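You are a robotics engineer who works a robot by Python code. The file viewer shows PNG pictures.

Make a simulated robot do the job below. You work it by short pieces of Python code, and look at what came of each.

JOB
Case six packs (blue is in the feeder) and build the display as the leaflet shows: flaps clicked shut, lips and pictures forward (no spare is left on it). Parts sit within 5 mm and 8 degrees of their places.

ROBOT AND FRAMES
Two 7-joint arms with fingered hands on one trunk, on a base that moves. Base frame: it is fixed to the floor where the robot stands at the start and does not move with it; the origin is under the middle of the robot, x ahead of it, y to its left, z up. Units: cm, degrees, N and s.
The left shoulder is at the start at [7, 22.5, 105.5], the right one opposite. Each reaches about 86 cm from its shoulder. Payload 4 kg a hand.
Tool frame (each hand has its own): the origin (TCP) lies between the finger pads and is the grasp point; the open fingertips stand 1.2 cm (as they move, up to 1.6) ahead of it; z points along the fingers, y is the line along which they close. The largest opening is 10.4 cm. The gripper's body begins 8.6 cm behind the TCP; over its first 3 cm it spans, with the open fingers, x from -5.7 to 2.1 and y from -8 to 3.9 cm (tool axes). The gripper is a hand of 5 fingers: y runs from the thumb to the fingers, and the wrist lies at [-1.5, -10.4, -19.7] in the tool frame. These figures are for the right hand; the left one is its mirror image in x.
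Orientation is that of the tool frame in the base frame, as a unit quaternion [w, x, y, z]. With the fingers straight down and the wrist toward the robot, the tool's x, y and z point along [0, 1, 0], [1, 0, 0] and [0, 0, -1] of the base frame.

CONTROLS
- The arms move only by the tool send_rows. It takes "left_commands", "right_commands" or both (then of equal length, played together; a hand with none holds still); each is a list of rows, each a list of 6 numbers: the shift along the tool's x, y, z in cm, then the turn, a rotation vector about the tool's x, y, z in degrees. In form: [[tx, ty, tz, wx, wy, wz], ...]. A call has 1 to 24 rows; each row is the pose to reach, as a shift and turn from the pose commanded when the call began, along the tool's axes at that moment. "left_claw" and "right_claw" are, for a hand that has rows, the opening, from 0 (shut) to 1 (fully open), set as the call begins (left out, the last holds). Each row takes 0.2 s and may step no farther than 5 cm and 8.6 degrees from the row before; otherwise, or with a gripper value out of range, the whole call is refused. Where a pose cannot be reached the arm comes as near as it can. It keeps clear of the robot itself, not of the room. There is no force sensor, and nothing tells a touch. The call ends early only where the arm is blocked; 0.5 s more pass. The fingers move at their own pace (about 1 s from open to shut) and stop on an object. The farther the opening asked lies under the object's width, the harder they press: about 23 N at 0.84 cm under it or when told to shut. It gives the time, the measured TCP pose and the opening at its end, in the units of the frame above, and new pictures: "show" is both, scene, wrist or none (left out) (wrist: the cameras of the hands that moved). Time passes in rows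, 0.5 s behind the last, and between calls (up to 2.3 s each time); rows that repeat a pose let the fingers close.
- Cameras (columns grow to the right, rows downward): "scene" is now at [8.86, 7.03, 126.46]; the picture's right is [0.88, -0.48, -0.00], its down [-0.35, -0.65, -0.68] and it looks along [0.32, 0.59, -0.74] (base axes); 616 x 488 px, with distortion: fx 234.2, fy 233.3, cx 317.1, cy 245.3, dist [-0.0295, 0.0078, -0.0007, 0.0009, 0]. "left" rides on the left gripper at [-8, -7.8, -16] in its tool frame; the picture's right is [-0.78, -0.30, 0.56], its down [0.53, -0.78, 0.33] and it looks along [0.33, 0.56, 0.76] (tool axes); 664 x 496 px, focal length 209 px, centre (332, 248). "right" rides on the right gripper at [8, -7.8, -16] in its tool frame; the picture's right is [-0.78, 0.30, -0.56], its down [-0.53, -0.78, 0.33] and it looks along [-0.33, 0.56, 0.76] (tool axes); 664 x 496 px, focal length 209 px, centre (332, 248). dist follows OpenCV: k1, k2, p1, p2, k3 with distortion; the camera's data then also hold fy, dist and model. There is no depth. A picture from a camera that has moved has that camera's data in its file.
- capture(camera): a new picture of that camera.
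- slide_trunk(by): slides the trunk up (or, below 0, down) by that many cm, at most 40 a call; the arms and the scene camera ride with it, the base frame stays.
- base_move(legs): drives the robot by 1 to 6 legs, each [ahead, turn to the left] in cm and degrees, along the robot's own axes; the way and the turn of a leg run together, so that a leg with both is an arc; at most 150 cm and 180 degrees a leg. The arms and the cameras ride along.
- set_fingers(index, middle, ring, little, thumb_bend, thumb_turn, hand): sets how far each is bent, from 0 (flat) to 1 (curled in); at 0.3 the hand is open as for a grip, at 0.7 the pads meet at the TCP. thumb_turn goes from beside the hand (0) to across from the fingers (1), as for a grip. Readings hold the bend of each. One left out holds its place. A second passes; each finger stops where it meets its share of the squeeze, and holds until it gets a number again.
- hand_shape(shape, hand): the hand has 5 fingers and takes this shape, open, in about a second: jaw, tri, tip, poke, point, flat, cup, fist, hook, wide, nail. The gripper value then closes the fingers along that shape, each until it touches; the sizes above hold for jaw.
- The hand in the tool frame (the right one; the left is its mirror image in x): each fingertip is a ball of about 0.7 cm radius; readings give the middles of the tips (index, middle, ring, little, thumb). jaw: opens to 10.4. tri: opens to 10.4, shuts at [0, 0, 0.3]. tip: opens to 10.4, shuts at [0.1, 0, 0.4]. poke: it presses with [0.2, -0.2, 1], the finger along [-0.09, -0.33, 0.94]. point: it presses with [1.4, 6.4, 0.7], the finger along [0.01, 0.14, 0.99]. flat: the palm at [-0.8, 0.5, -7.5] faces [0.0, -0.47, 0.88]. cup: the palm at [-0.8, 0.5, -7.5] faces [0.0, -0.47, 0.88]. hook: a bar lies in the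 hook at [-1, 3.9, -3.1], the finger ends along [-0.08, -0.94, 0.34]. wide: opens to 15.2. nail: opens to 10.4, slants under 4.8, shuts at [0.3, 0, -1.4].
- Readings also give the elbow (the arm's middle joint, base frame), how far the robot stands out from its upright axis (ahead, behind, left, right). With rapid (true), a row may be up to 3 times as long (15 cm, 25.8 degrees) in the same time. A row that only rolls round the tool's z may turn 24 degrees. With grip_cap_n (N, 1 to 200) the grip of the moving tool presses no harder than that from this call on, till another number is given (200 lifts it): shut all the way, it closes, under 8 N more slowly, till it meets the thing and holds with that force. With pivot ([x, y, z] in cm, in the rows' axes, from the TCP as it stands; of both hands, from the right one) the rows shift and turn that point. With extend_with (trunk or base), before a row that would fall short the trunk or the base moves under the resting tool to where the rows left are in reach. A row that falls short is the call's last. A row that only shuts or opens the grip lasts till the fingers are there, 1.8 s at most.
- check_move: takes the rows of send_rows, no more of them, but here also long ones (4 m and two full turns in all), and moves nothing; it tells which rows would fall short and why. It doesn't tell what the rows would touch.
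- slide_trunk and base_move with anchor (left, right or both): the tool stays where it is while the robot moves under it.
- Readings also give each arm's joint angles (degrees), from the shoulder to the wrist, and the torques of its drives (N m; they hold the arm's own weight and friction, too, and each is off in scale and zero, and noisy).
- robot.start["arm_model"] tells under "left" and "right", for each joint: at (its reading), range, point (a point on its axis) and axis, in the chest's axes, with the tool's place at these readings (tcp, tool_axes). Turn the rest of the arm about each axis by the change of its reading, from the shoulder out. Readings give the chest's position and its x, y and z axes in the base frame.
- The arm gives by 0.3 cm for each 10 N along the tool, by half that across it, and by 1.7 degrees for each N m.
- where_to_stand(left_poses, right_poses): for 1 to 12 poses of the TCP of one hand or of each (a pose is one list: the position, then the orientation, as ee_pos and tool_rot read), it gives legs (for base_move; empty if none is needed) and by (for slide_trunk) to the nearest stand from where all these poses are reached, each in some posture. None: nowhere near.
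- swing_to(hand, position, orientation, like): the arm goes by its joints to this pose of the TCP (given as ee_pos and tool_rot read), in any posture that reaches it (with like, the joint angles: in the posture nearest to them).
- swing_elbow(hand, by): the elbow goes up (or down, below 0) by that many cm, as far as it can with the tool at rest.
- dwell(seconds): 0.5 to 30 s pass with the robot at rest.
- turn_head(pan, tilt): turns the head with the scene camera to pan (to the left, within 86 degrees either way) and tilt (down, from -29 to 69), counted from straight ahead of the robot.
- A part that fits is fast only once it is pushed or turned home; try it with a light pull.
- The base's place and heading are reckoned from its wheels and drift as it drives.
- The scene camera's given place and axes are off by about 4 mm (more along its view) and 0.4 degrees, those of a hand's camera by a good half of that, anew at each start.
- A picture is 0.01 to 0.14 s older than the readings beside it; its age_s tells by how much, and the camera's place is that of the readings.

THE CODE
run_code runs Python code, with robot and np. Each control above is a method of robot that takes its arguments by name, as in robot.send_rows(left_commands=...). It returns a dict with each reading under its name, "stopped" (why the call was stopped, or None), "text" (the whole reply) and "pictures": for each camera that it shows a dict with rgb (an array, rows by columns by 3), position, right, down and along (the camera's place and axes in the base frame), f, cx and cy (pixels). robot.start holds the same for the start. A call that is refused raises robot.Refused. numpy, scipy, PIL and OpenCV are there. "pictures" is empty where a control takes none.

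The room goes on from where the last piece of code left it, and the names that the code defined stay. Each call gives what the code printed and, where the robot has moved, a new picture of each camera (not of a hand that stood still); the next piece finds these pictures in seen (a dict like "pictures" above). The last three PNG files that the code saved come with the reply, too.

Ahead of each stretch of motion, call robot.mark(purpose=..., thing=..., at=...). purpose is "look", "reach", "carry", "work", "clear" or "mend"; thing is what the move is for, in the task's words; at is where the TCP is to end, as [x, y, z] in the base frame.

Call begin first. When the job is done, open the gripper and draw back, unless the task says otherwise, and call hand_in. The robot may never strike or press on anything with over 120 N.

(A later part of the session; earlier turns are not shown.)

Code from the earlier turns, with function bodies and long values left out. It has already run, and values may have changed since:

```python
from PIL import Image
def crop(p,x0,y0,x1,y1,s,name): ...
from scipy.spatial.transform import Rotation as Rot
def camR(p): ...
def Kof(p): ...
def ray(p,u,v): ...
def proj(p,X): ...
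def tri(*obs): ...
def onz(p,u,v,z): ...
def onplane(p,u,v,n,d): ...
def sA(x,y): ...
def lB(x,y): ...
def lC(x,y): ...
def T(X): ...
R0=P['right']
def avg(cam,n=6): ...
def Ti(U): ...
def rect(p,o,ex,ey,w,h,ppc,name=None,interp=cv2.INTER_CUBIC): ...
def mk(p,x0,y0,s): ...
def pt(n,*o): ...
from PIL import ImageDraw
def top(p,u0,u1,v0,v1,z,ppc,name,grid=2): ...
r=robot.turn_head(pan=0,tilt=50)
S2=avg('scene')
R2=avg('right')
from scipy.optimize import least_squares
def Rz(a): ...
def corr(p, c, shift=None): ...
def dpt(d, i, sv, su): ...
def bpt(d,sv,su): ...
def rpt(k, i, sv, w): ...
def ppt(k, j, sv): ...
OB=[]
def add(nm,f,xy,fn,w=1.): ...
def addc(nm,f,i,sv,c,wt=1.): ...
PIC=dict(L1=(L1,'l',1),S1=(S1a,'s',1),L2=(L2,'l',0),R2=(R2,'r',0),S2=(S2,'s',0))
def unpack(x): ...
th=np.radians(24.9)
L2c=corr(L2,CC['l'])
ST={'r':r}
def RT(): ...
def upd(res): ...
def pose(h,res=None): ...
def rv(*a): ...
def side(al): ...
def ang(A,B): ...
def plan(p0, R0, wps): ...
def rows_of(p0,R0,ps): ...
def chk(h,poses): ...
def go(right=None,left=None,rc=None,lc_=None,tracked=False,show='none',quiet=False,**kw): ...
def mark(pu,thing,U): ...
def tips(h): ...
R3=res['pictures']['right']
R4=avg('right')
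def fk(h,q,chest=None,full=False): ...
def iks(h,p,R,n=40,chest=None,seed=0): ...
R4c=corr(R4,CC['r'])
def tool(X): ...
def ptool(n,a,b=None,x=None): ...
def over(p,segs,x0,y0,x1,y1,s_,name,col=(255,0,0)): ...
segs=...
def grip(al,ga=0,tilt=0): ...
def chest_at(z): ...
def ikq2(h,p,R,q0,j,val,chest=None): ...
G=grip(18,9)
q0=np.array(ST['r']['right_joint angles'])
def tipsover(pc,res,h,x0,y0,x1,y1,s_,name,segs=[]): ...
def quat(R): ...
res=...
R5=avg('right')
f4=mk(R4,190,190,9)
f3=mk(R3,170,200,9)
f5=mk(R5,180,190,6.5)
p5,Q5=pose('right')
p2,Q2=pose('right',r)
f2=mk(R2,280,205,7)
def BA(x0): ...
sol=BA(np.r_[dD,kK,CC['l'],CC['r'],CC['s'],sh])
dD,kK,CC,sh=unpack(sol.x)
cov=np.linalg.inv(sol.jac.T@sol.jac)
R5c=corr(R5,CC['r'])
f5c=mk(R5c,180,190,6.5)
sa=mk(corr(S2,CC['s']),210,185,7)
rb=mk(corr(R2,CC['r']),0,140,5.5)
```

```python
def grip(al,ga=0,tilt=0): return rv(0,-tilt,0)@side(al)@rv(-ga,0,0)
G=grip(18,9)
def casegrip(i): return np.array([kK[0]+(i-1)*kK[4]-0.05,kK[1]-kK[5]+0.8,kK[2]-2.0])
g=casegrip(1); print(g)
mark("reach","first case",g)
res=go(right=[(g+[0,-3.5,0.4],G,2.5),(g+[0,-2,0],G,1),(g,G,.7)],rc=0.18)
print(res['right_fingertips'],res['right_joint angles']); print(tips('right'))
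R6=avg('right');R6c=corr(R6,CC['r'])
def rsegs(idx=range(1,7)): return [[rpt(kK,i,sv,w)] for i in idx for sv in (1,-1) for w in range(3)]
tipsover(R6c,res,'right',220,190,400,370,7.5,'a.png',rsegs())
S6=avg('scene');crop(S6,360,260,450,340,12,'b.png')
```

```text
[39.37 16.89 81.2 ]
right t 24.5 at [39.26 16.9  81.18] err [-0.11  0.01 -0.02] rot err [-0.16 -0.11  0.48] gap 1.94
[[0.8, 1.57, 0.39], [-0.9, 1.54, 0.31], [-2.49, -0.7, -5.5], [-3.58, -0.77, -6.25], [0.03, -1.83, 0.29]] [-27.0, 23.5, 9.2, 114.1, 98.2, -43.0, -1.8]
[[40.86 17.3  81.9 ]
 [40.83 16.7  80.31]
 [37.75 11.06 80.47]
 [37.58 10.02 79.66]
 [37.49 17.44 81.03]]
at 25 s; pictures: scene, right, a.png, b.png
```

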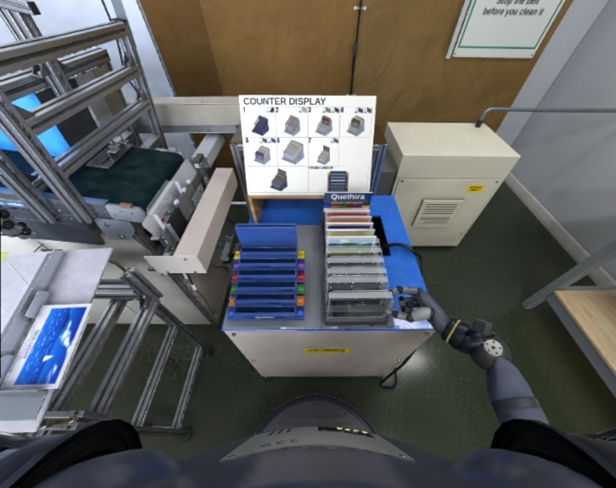

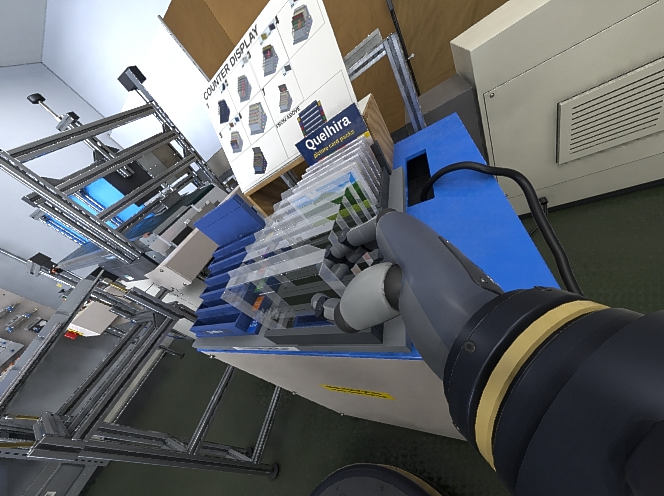

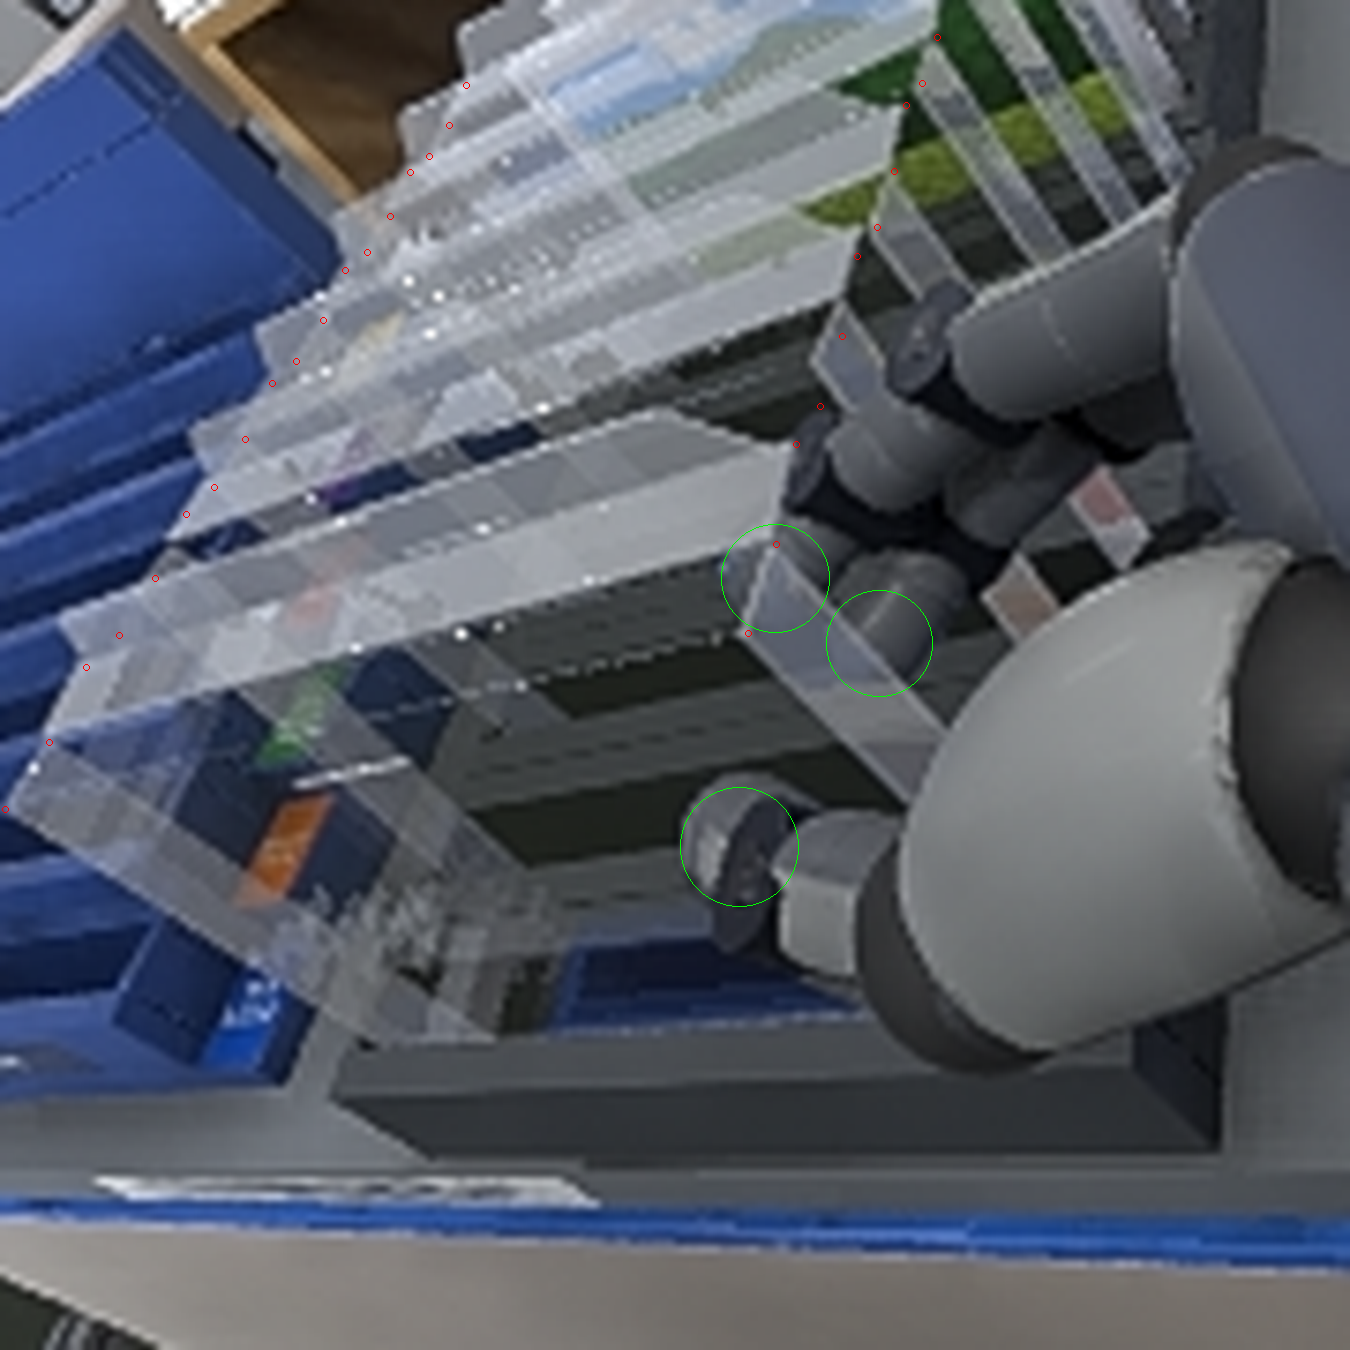

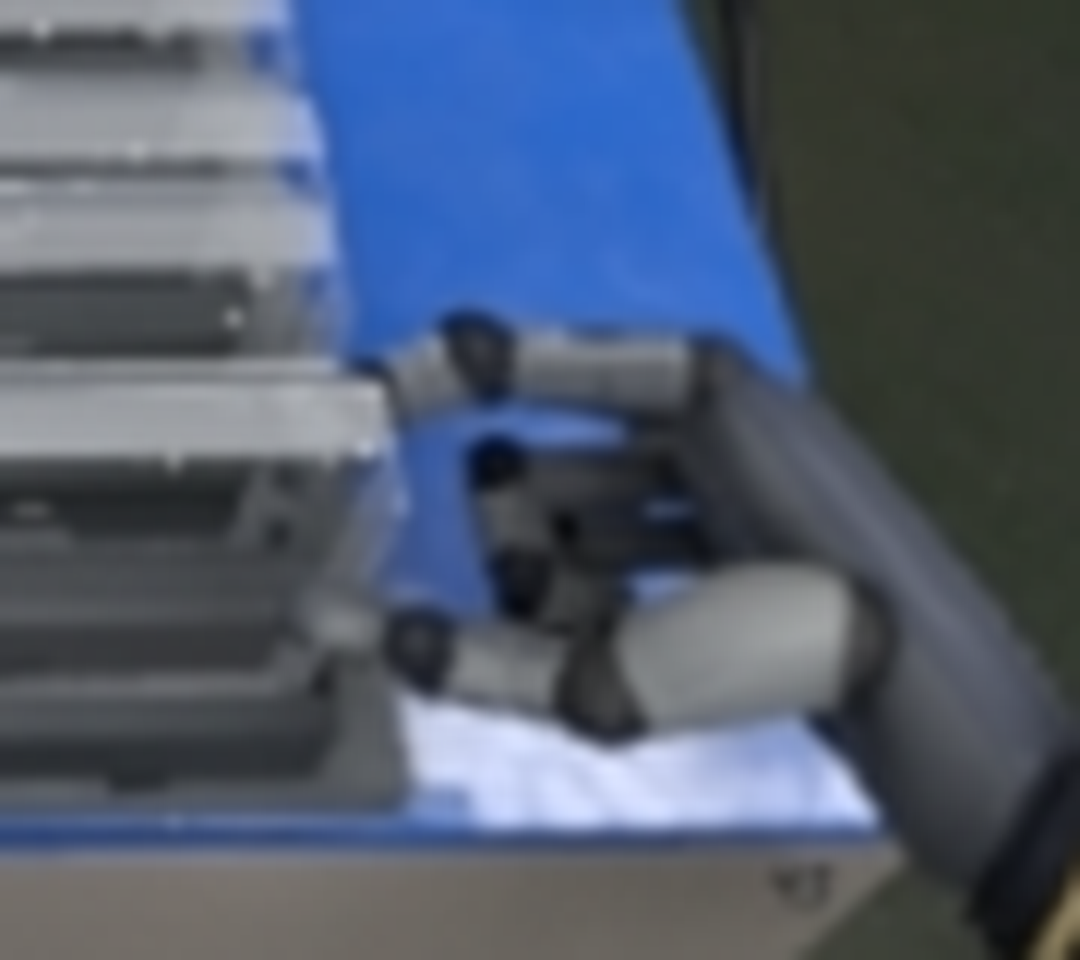

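```python
g=pose('right')[0]*0+casegrip(1)+[0.02,0,0]
mark("carry","first case to the rear slot",[56.5,42.2,91])
res=go(right=[(g,G,1),(g,G,1),(g,G,1),(g,G,1)],rc=0,grip_cap_n=15,show='wrist'); R7=res['pictures']['right']
print(res['right_fingertips']); Pg,Rg=pose('right')
res=go(right=[(g+[0,0,3.2],G,1.1),(g+[-.3,0,8],G,2.4),(g+[0,2,14.5],G,3.3)],tracked=True)
print(res['right_fingertips'],res['right_joint angles'])
R8=avg('right');R8c=corr(R8,CC['r'])
# held part: pose in tool frame
def casebox(hw=7.92,t=1.31,H=11.):
    V=lambda su,sv,z:np.array([su*t/2,sv*hw,z])
    E=[[V(su,1,z),V(su,-1,z)] for su in (1,-1) for z in (0,-H)]+[[V(1,sv,z),V(-1,sv,z)] for sv in (1,-1) for z in (0,-H)]+[[V(su,sv,0),V(su,sv,-H)] for su in (1,-1) for sv in (1,-1)]
    return E
def held(HP,h='right',res=None):
    p,R=pose(h,res); return p+R@HP[0],R@HP[1]
def place(E,o,Q): return [[Ti(o+Q@x) for x in e] for e in E]
def rel(o,Q,p,R): return R.T@(np.array(o)-p),R.T@Q
HP=rel(kK[:3],Rz(kK[3]),Pg,Rg)
over(R8c,place(casebox(),*held(HP)),205,225,385,385,8,'a.png')
crop(R8,205,225,385,385,8,'b.png')
tipsover(corr(R7,CC['r']),res,'right',220,190,400,370,7.5,'c.png',rsegs())
```

```text
right t 25.9 at [39.42 16.75 81.25] err [ 0.03 -0.14  0.05] rot err [-0.09 -0.13  0.07] gap 0.93
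[[0.87, 1.05, 0.51], [-0.92, 0.98, 0.37], [-2.49, -0.7, -6.02], [-3.52, -0.64, -6.61], [0.01, -1.37, 0.23]]
right t 28.2 at [39.39 18.78 95.64] err [ 0.   -0.11 -0.06] rot err [ 0.16  0.08 -0.03] gap 0.94
[[0.89, 0.94, 0.49], [-0.89, 1.0, 0.28], [-2.58, -0.55, -6.52], [-3.65, -0.57, -7.09], [0.01, -1.37, 0.23]] [-24.7, 34.4, 13.3, 137.0, 79.3, -41.4, 39.1]
at 28 s; pictures: scene, right, a.png, b.png, c.png
```

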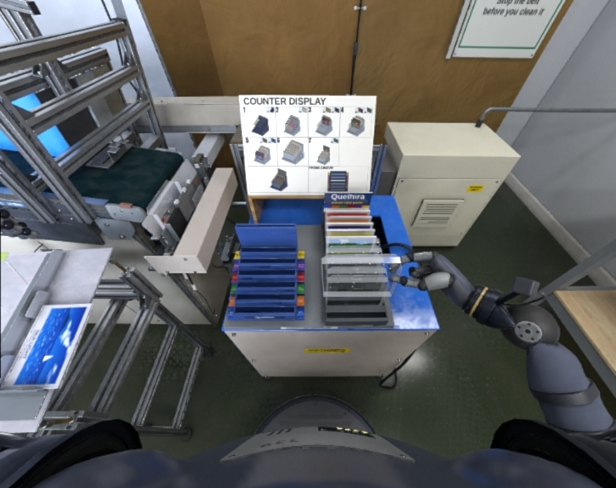

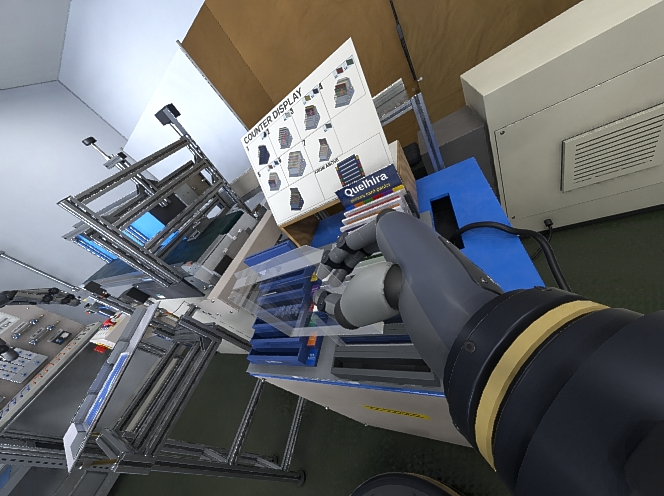

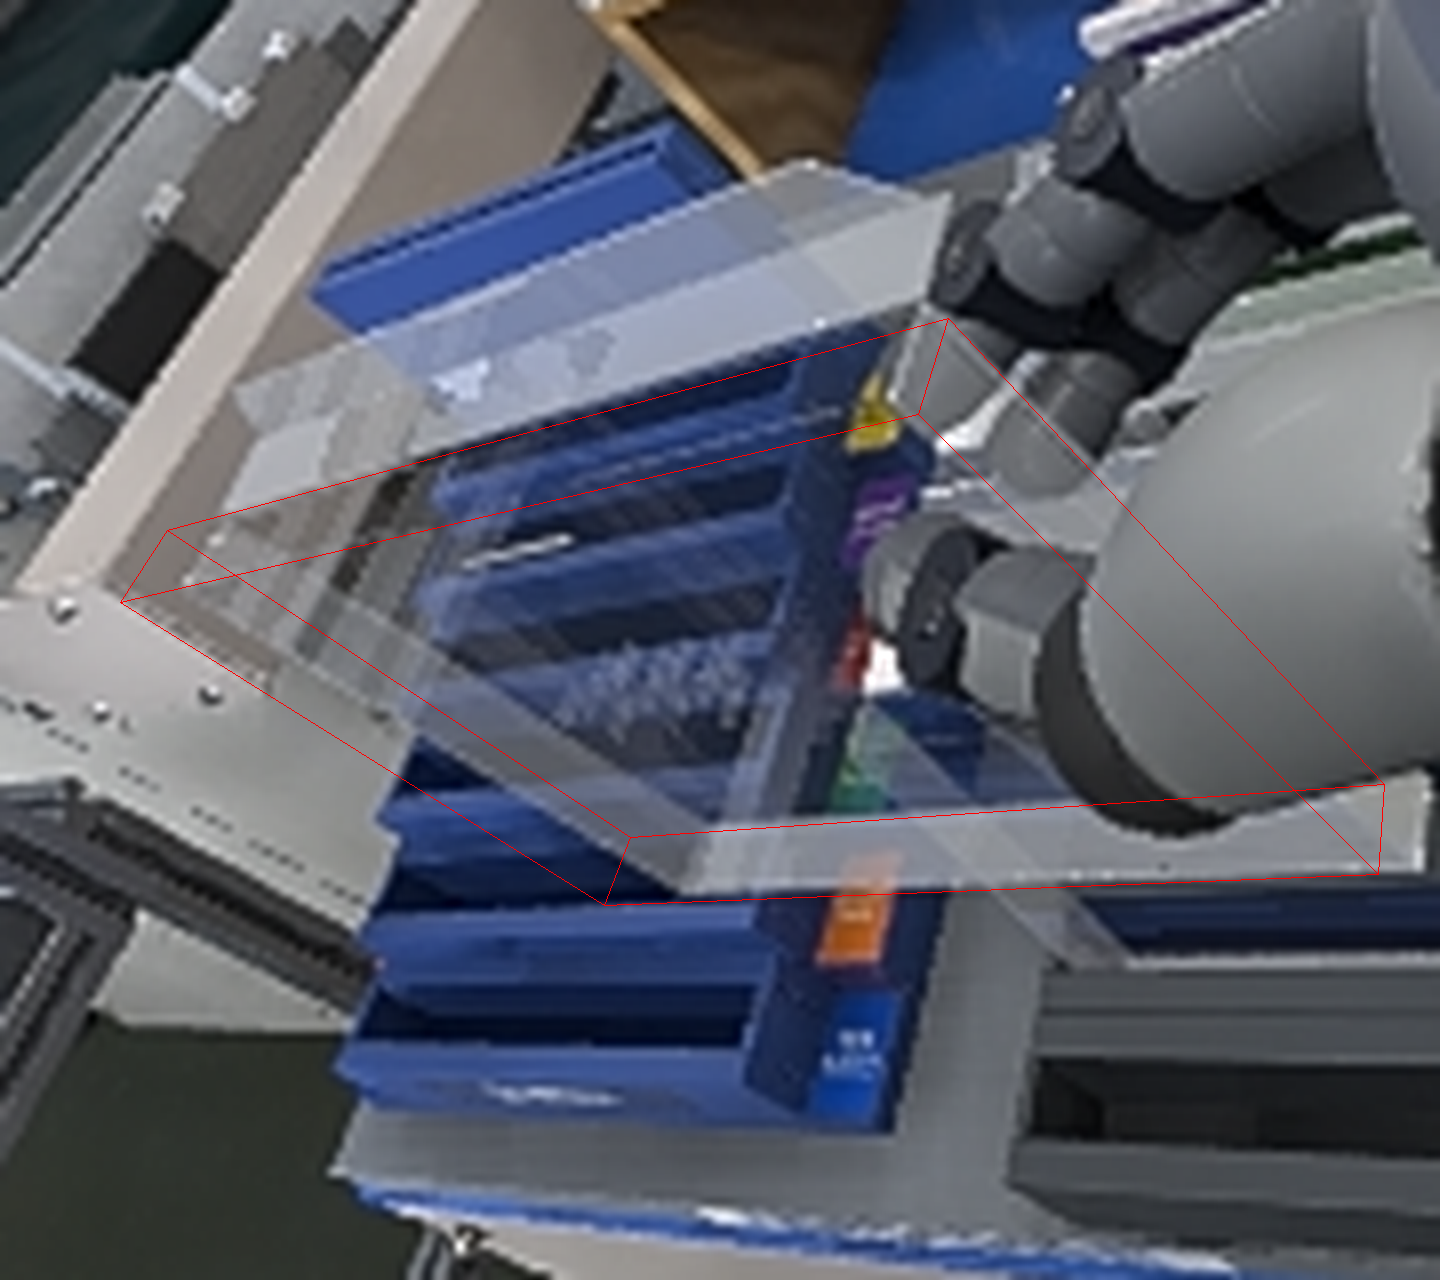

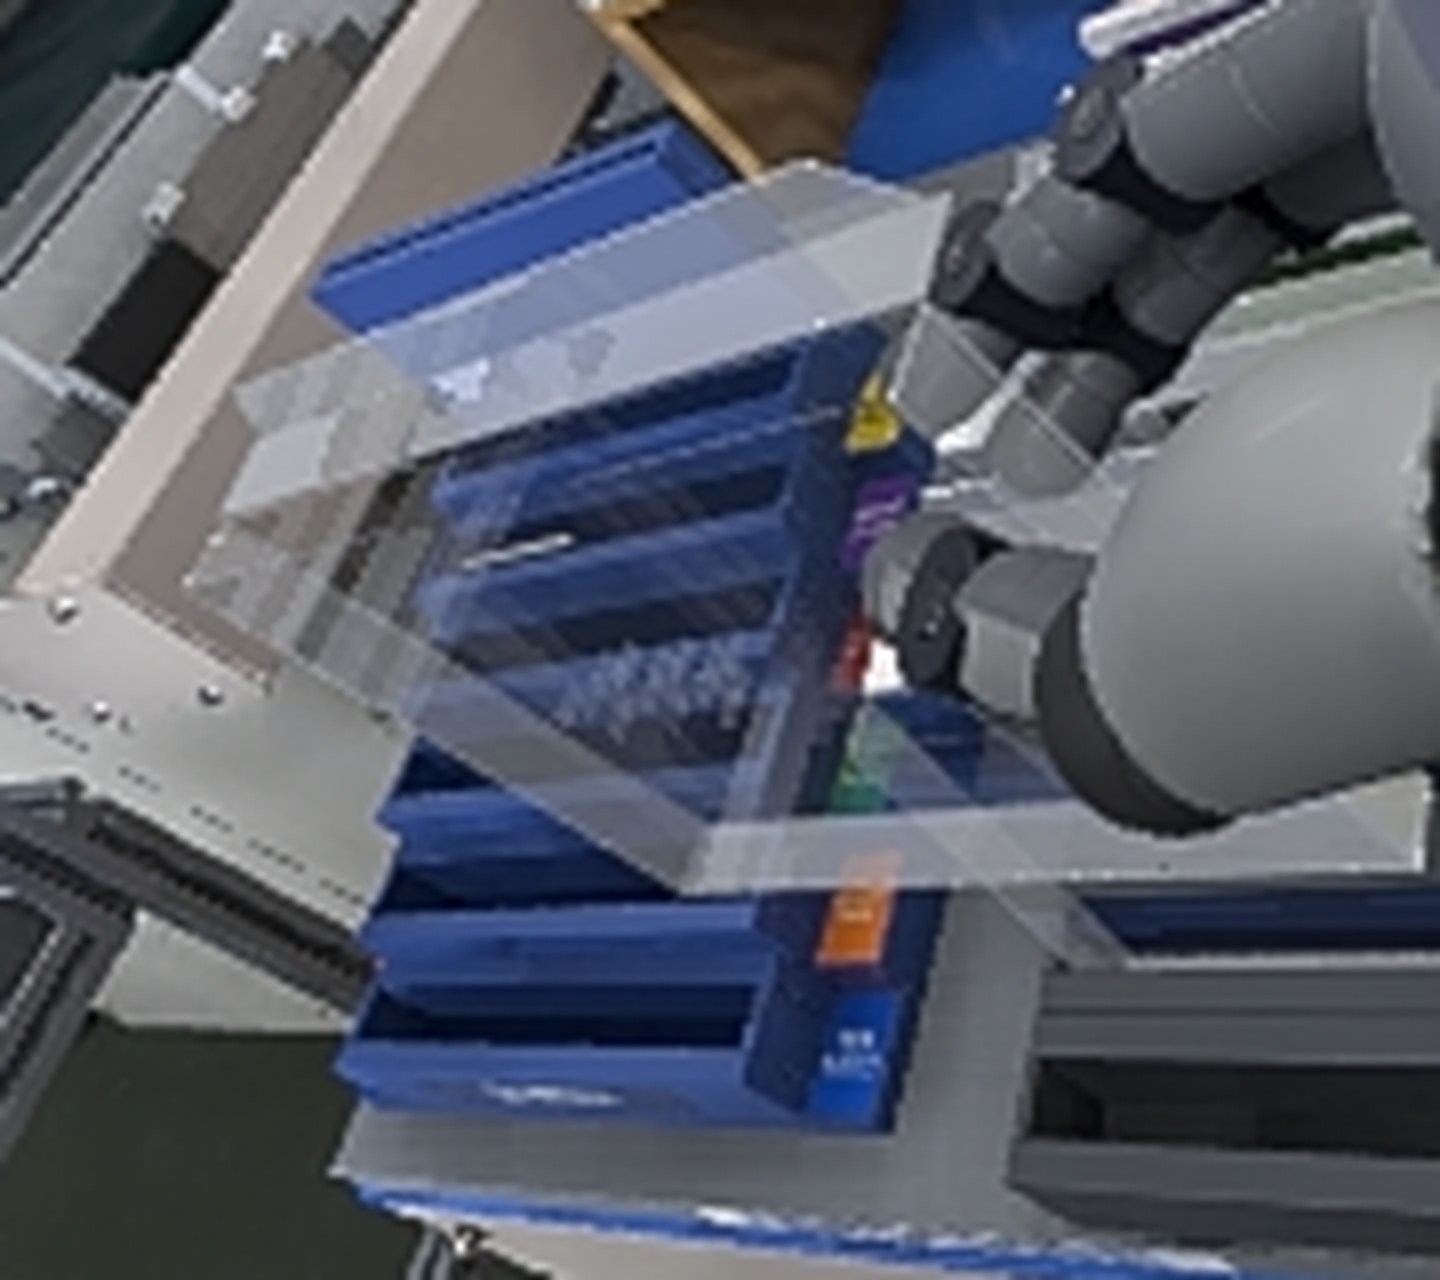

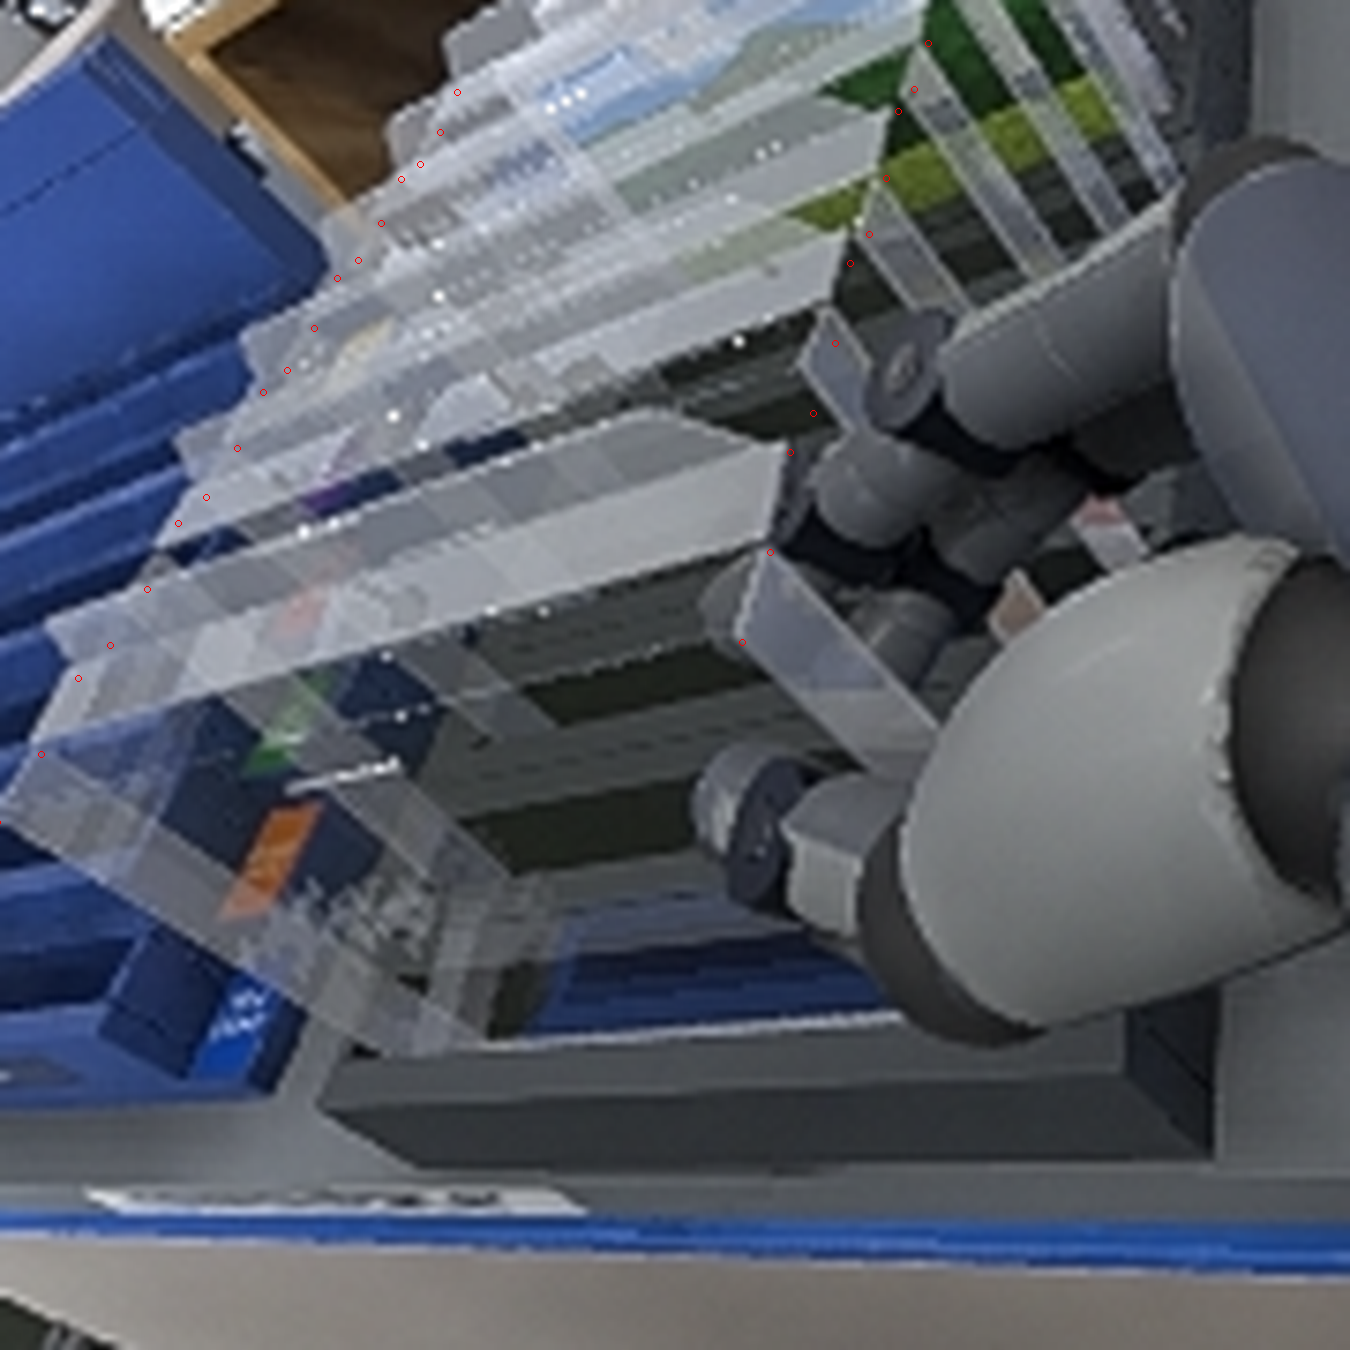

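```python
def fitheld(obs,HP0,h='right',res=None,fitH=False,dims=(7.92,1.31,11.),sig=(.5,3.)):
    # obs: (cam,u,v,(su,sv,top)) 
    p,R=pose(h,res)
    def mkp(x): return HP0[0]+HP0[1]@x[:3],HP0[1]@rv(*x[3:6])
    def f(x):
        o,Q=mkp(x);o=p+R@o;Q=R@Q;H=dims[2]+(x[6] if fitH else 0)
        e=[(proj(c,Ti(o+Q@np.array([su*dims[1]/2,sv*dims[0],0 if tp else -H])))[0]-[u,v])/.5 for c,u,v,(su,sv,tp) in obs]
        return np.concatenate(e+[x[:3]/(sig[0]*3),x[3:6]/(sig[1]*3),x[6:]/.5])
    s_=least_squares(f,np.zeros(7),loss='soft_l1'); sd=np.sqrt(np.diag(np.linalg.inv(s_.jac.T@s_.jac)))
    print('fit',s_.x,'sd',sd,'res px',(s_.fun[:2*len(obs)]*.5)); return mkp(s_.x)
f8=mk(R8c,205,225,8)
obs=[(*f8(*xy),k) for xy,k in [((890,400),(-1,-1,1)),((922,303),(1,-1,1)),((183,585),(-1,1,1)),((222,515),(1,1,1)),((680,893),(-1,1,0)),((705,828),(1,1,0)),((1423,868),(-1,-1,0)),((1428,772),(1,-1,0))]]
HP1=fitheld(obs,HP,fitH=True)
o,Q=held(HP1); print(o,np.degrees(Rot.from_matrix(Q).as_rotvec()))
S8=avg('scene');S8c=corr(S8,CC['s'])
over(S8c,place(casebox(),o,Q),310,235,420,335,12,'a.png'); crop(S8,310,235,420,335,12,'b.png')
```

```text
fit [ 0.37  0.13 -0.22 -3.74 -0.4  -2.39  0.42] sd [0.09 0.12 0.08 0.35 0.32 0.3  0.17] res px [-0.08 -0.2   0.27 -0.26 -0.42  0.46  0.28  0.42  0.12 -0.39  0.04 -0.5  -0.32  0.06  0.05  0.68]
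[39.78 26.16 97.41] [-3.5  -0.18 -2.59]
at 28 s; pictures: a.png, b.png
```

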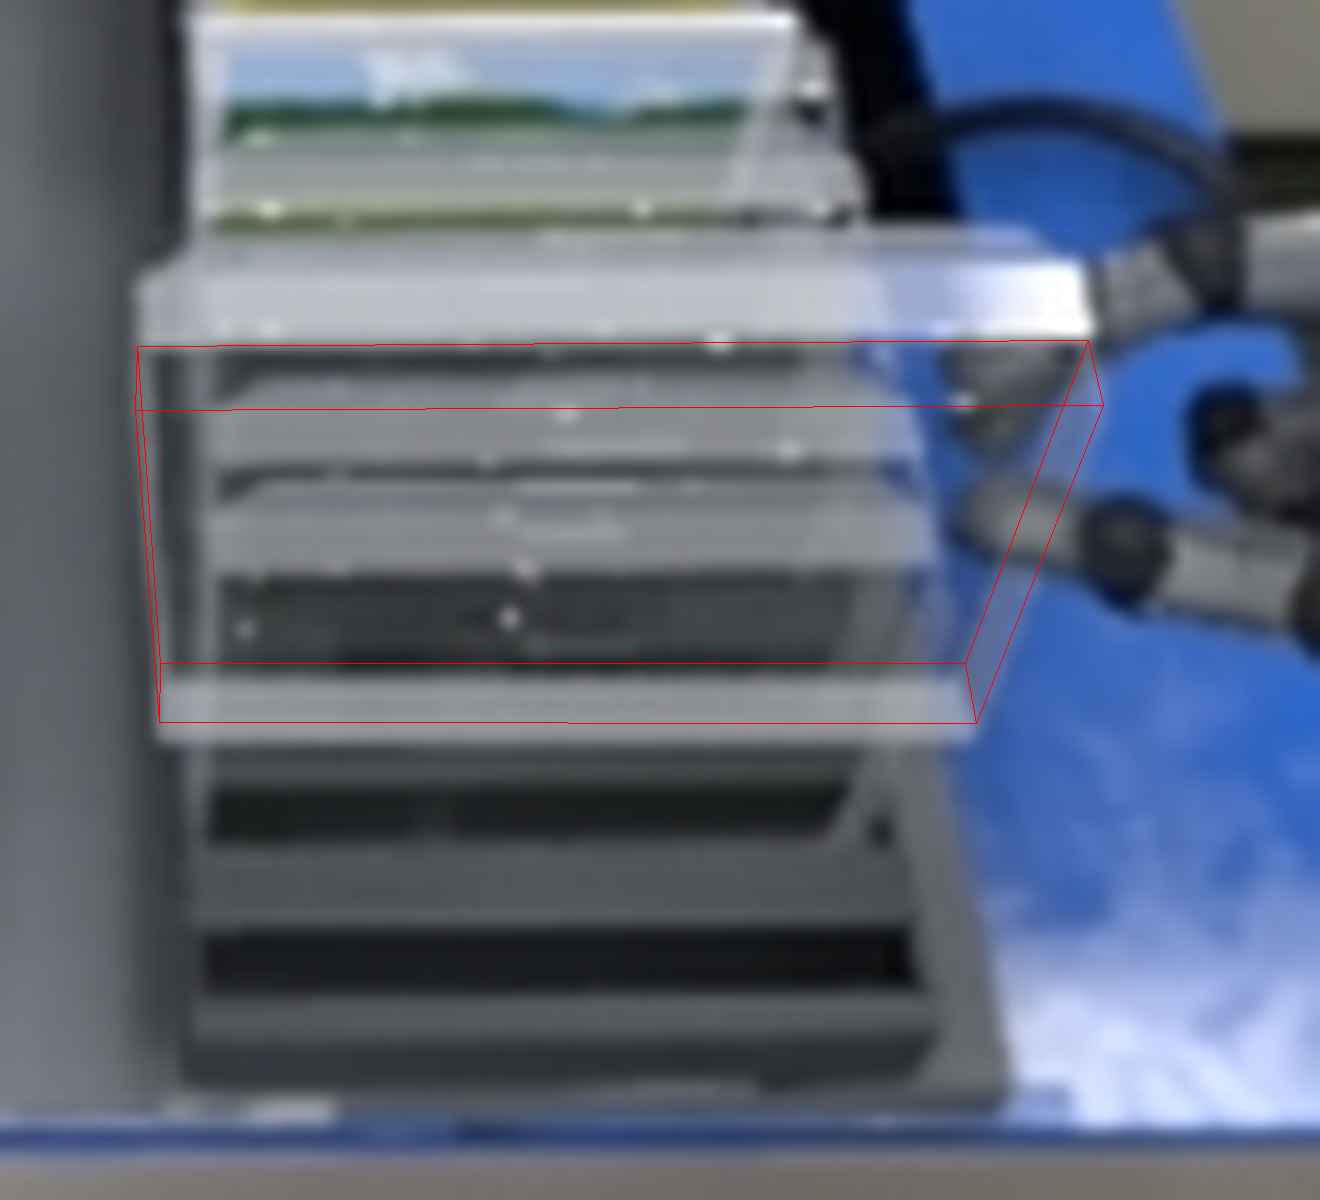

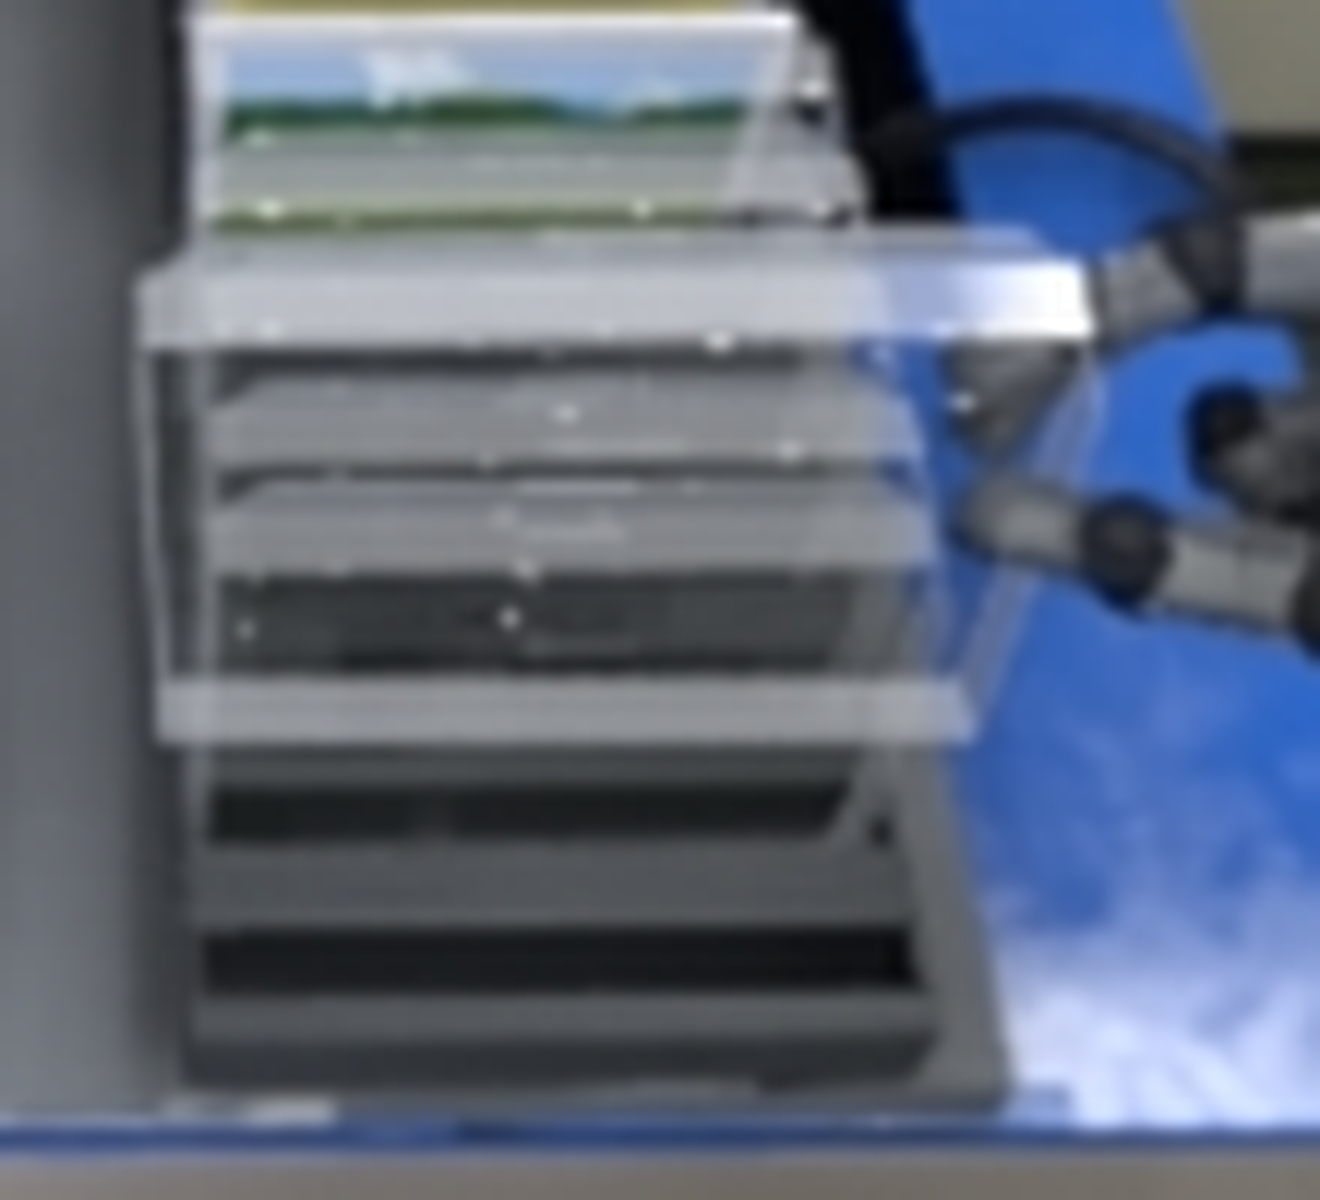

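```python
g8=mk(S8c,310,235,12)
obs+=[(*g8(*xy),k) for xy,k in [((158,742),(-1,1,0)),((975,742),(-1,-1,0)),((160,678),(1,1,0)),((965,682),(1,-1,0)),((140,348),(1,1,1)),((1095,338),(1,-1,1))]]
HP1=fitheld(obs,HP,fitH=True)
CD=(7.92,1.31,11.45)
HP1=fitheld(obs,HP,dims=CD)
def slot(i): return np.array(dD[:3])+Rz(dD[3])@np.array([(i-1)*dD[4],0,(i-1)*dD[5]])
def tcp_for(HP,b,tilt=0,roll=0,H=11.45,yaw=None):
    Q=Rz(dD[3] if yaw is None else yaw)@rv(0,-tilt,0)@rv(roll,0,0); o=np.array(b)+Q@np.array([0,0,H])
    R=Q@HP[1].T; return o-R@HP[0],R
HAND=[([-5.0,1.5,-8.5],.9),([-5.0,-2,-11.5],.9),([-3.6,-.6,-7],.8),([-4.2,2.2,-5],.9),([-1.5,-4.5,-12],3.8),([-1.5,-7,-15.5],3.6),([-1.5,-10.4,-19.7],4.7)]
def handlow(p,R): return [np.r_[(p+R@np.array(c))[:2],(p+R@np.array(c))[2]-r_].round(1).tolist() for c,r_ in HAND]
p,R=tcp_for(HP1,slot(6)+[.1,0,-1.2],9); print('final',p,handlow(p,R))
for c in ([.89,.94,.49],[.9,2.05,-.7],[-.89,1,.28],[-.89,2.1,-.85],[-.89,3.2,-3]): print(p+R@np.array(c))
print('panel',T(bpt(dD,-1,-1)),'slot6',slot(6))
p1,R1=tcp_for(HP1,slot(6)+[-.25,0,1.3],9); p0=pose('right')[0]
way=[([43,30,96.5],Rot.from_matrix([pose('right')[1],R1]).mean().as_matrix(),3.5),([p1[0]-3,p1[1]-1.5,95.3],R1,3.5),(p1+[-.4,0,1],R1,1.6),(p1,R1,.6)]
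print(chk('right',plan(*pose('right'),way)))
```

```text
fit [ 0.35  0.1  -0.2  -3.76 -0.23 -2.41  0.42] sd [0.04 0.04 0.05 0.19 0.3  0.21 0.08] res px [-0.09 -0.23  0.3  -0.29 -0.5   0.46  0.23  0.43  0.05 -0.13 -0.01 -0.25 -0.22  0.44  0.17  1.04  0.27 -0.63 -0.04 -0.53  0.19 -0.19 -0.12 -0.5  -0.09 -0.11
 -0.37  0.23]
fit [ 0.35  0.1  -0.19 -3.72 -0.26 -2.41  0.  ] sd [0.04 0.04 0.04 0.15 0.28 0.2  0.5 ] res px [-0.1  -0.24  0.28 -0.3  -0.58  0.42  0.15  0.39  0.1  -0.12  0.04 -0.24 -0.16  0.48  0.22  1.08  0.24 -0.61 -0.1  -0.5   0.16 -0.18 -0.18 -0.47 -0.09 -0.14
 -0.37  0.23]
final [56.08 41.94 89.05] [[57.1, 32.4, 85.6], [53.2, 29.8, 85.6], [55.0, 34.4, 86.3], [58.1, 35.8, 85.7], [50.1, 30.5, 85.6], [47.1, 27.4, 86.1], [43.2, 23.7, 85.3]]
[56.93 42.53 89.97]
[57.83 41.27 90.46]
[57.24 41.88 88.33]
[58.14 40.67 88.8 ]
[58.89 38.49 89.49]
panel [59.4  40.63 88.73] slot6 [57.47 49.18 81.16]
every row is in reach
right fingertips at the last pose, as now bent (base frame): [[33.6, 62.4, 92.4], [34.1, 62.1, 90.8], [34.9, 55.0, 90.5], [35.3, 54.2, 89.5], [31.7, 61.5, 91.2]]
at 28 s; pictures: scene
```

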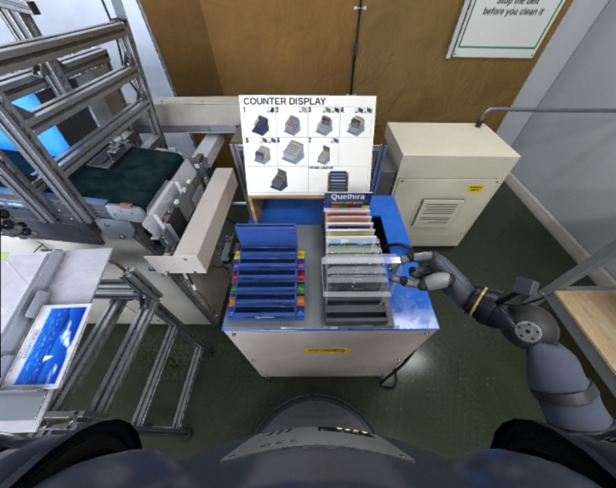

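```python
mark("carry","first case to the rear slot",p)
res=go(right=way); print(res['right_joint angles'],res['right_fingertips'])
R9=avg('right');R9c=corr(R9,CC['r']);S9=avg('scene');S9c=corr(S9,CC['s'])
def ssegs(i): return [[dpt(dD,i,1,1),dpt(dD,i,-1,1),dpt(dD,i,-1,-1),dpt(dD,i,1,-1),dpt(dD,i,1,1)]]
def dots(E): return [[x] for e in E for x in e]
E=place(casebox(*CD),*held(HP1))
over(R9c,dots(E)+dots(ssegs(6)+ssegs(5)+ssegs(4)),215,225,395,385,8,'a.png')
over(S9c,dots(E)+dots(ssegs(6)+ssegs(5)),220,200,330,290,12,'b.png')
```

```text
right t 31.5 at [55.88 42.05 91.64] err [0.15 0.11 0.09] rot err [-0.2  -0.27 -0.36] gap 0.92
[17.0, 12.8, -33.8, 100.8, 43.1, -22.4, 51.6] [[0.89, 0.94, 0.49], [-0.94, 1.07, 0.38], [-2.49, -0.34, -6.46], [-3.65, -0.57, -7.09], [-0.15, -1.38, 0.21]]
at 31 s; pictures: scene, right, a.png, b.png
```

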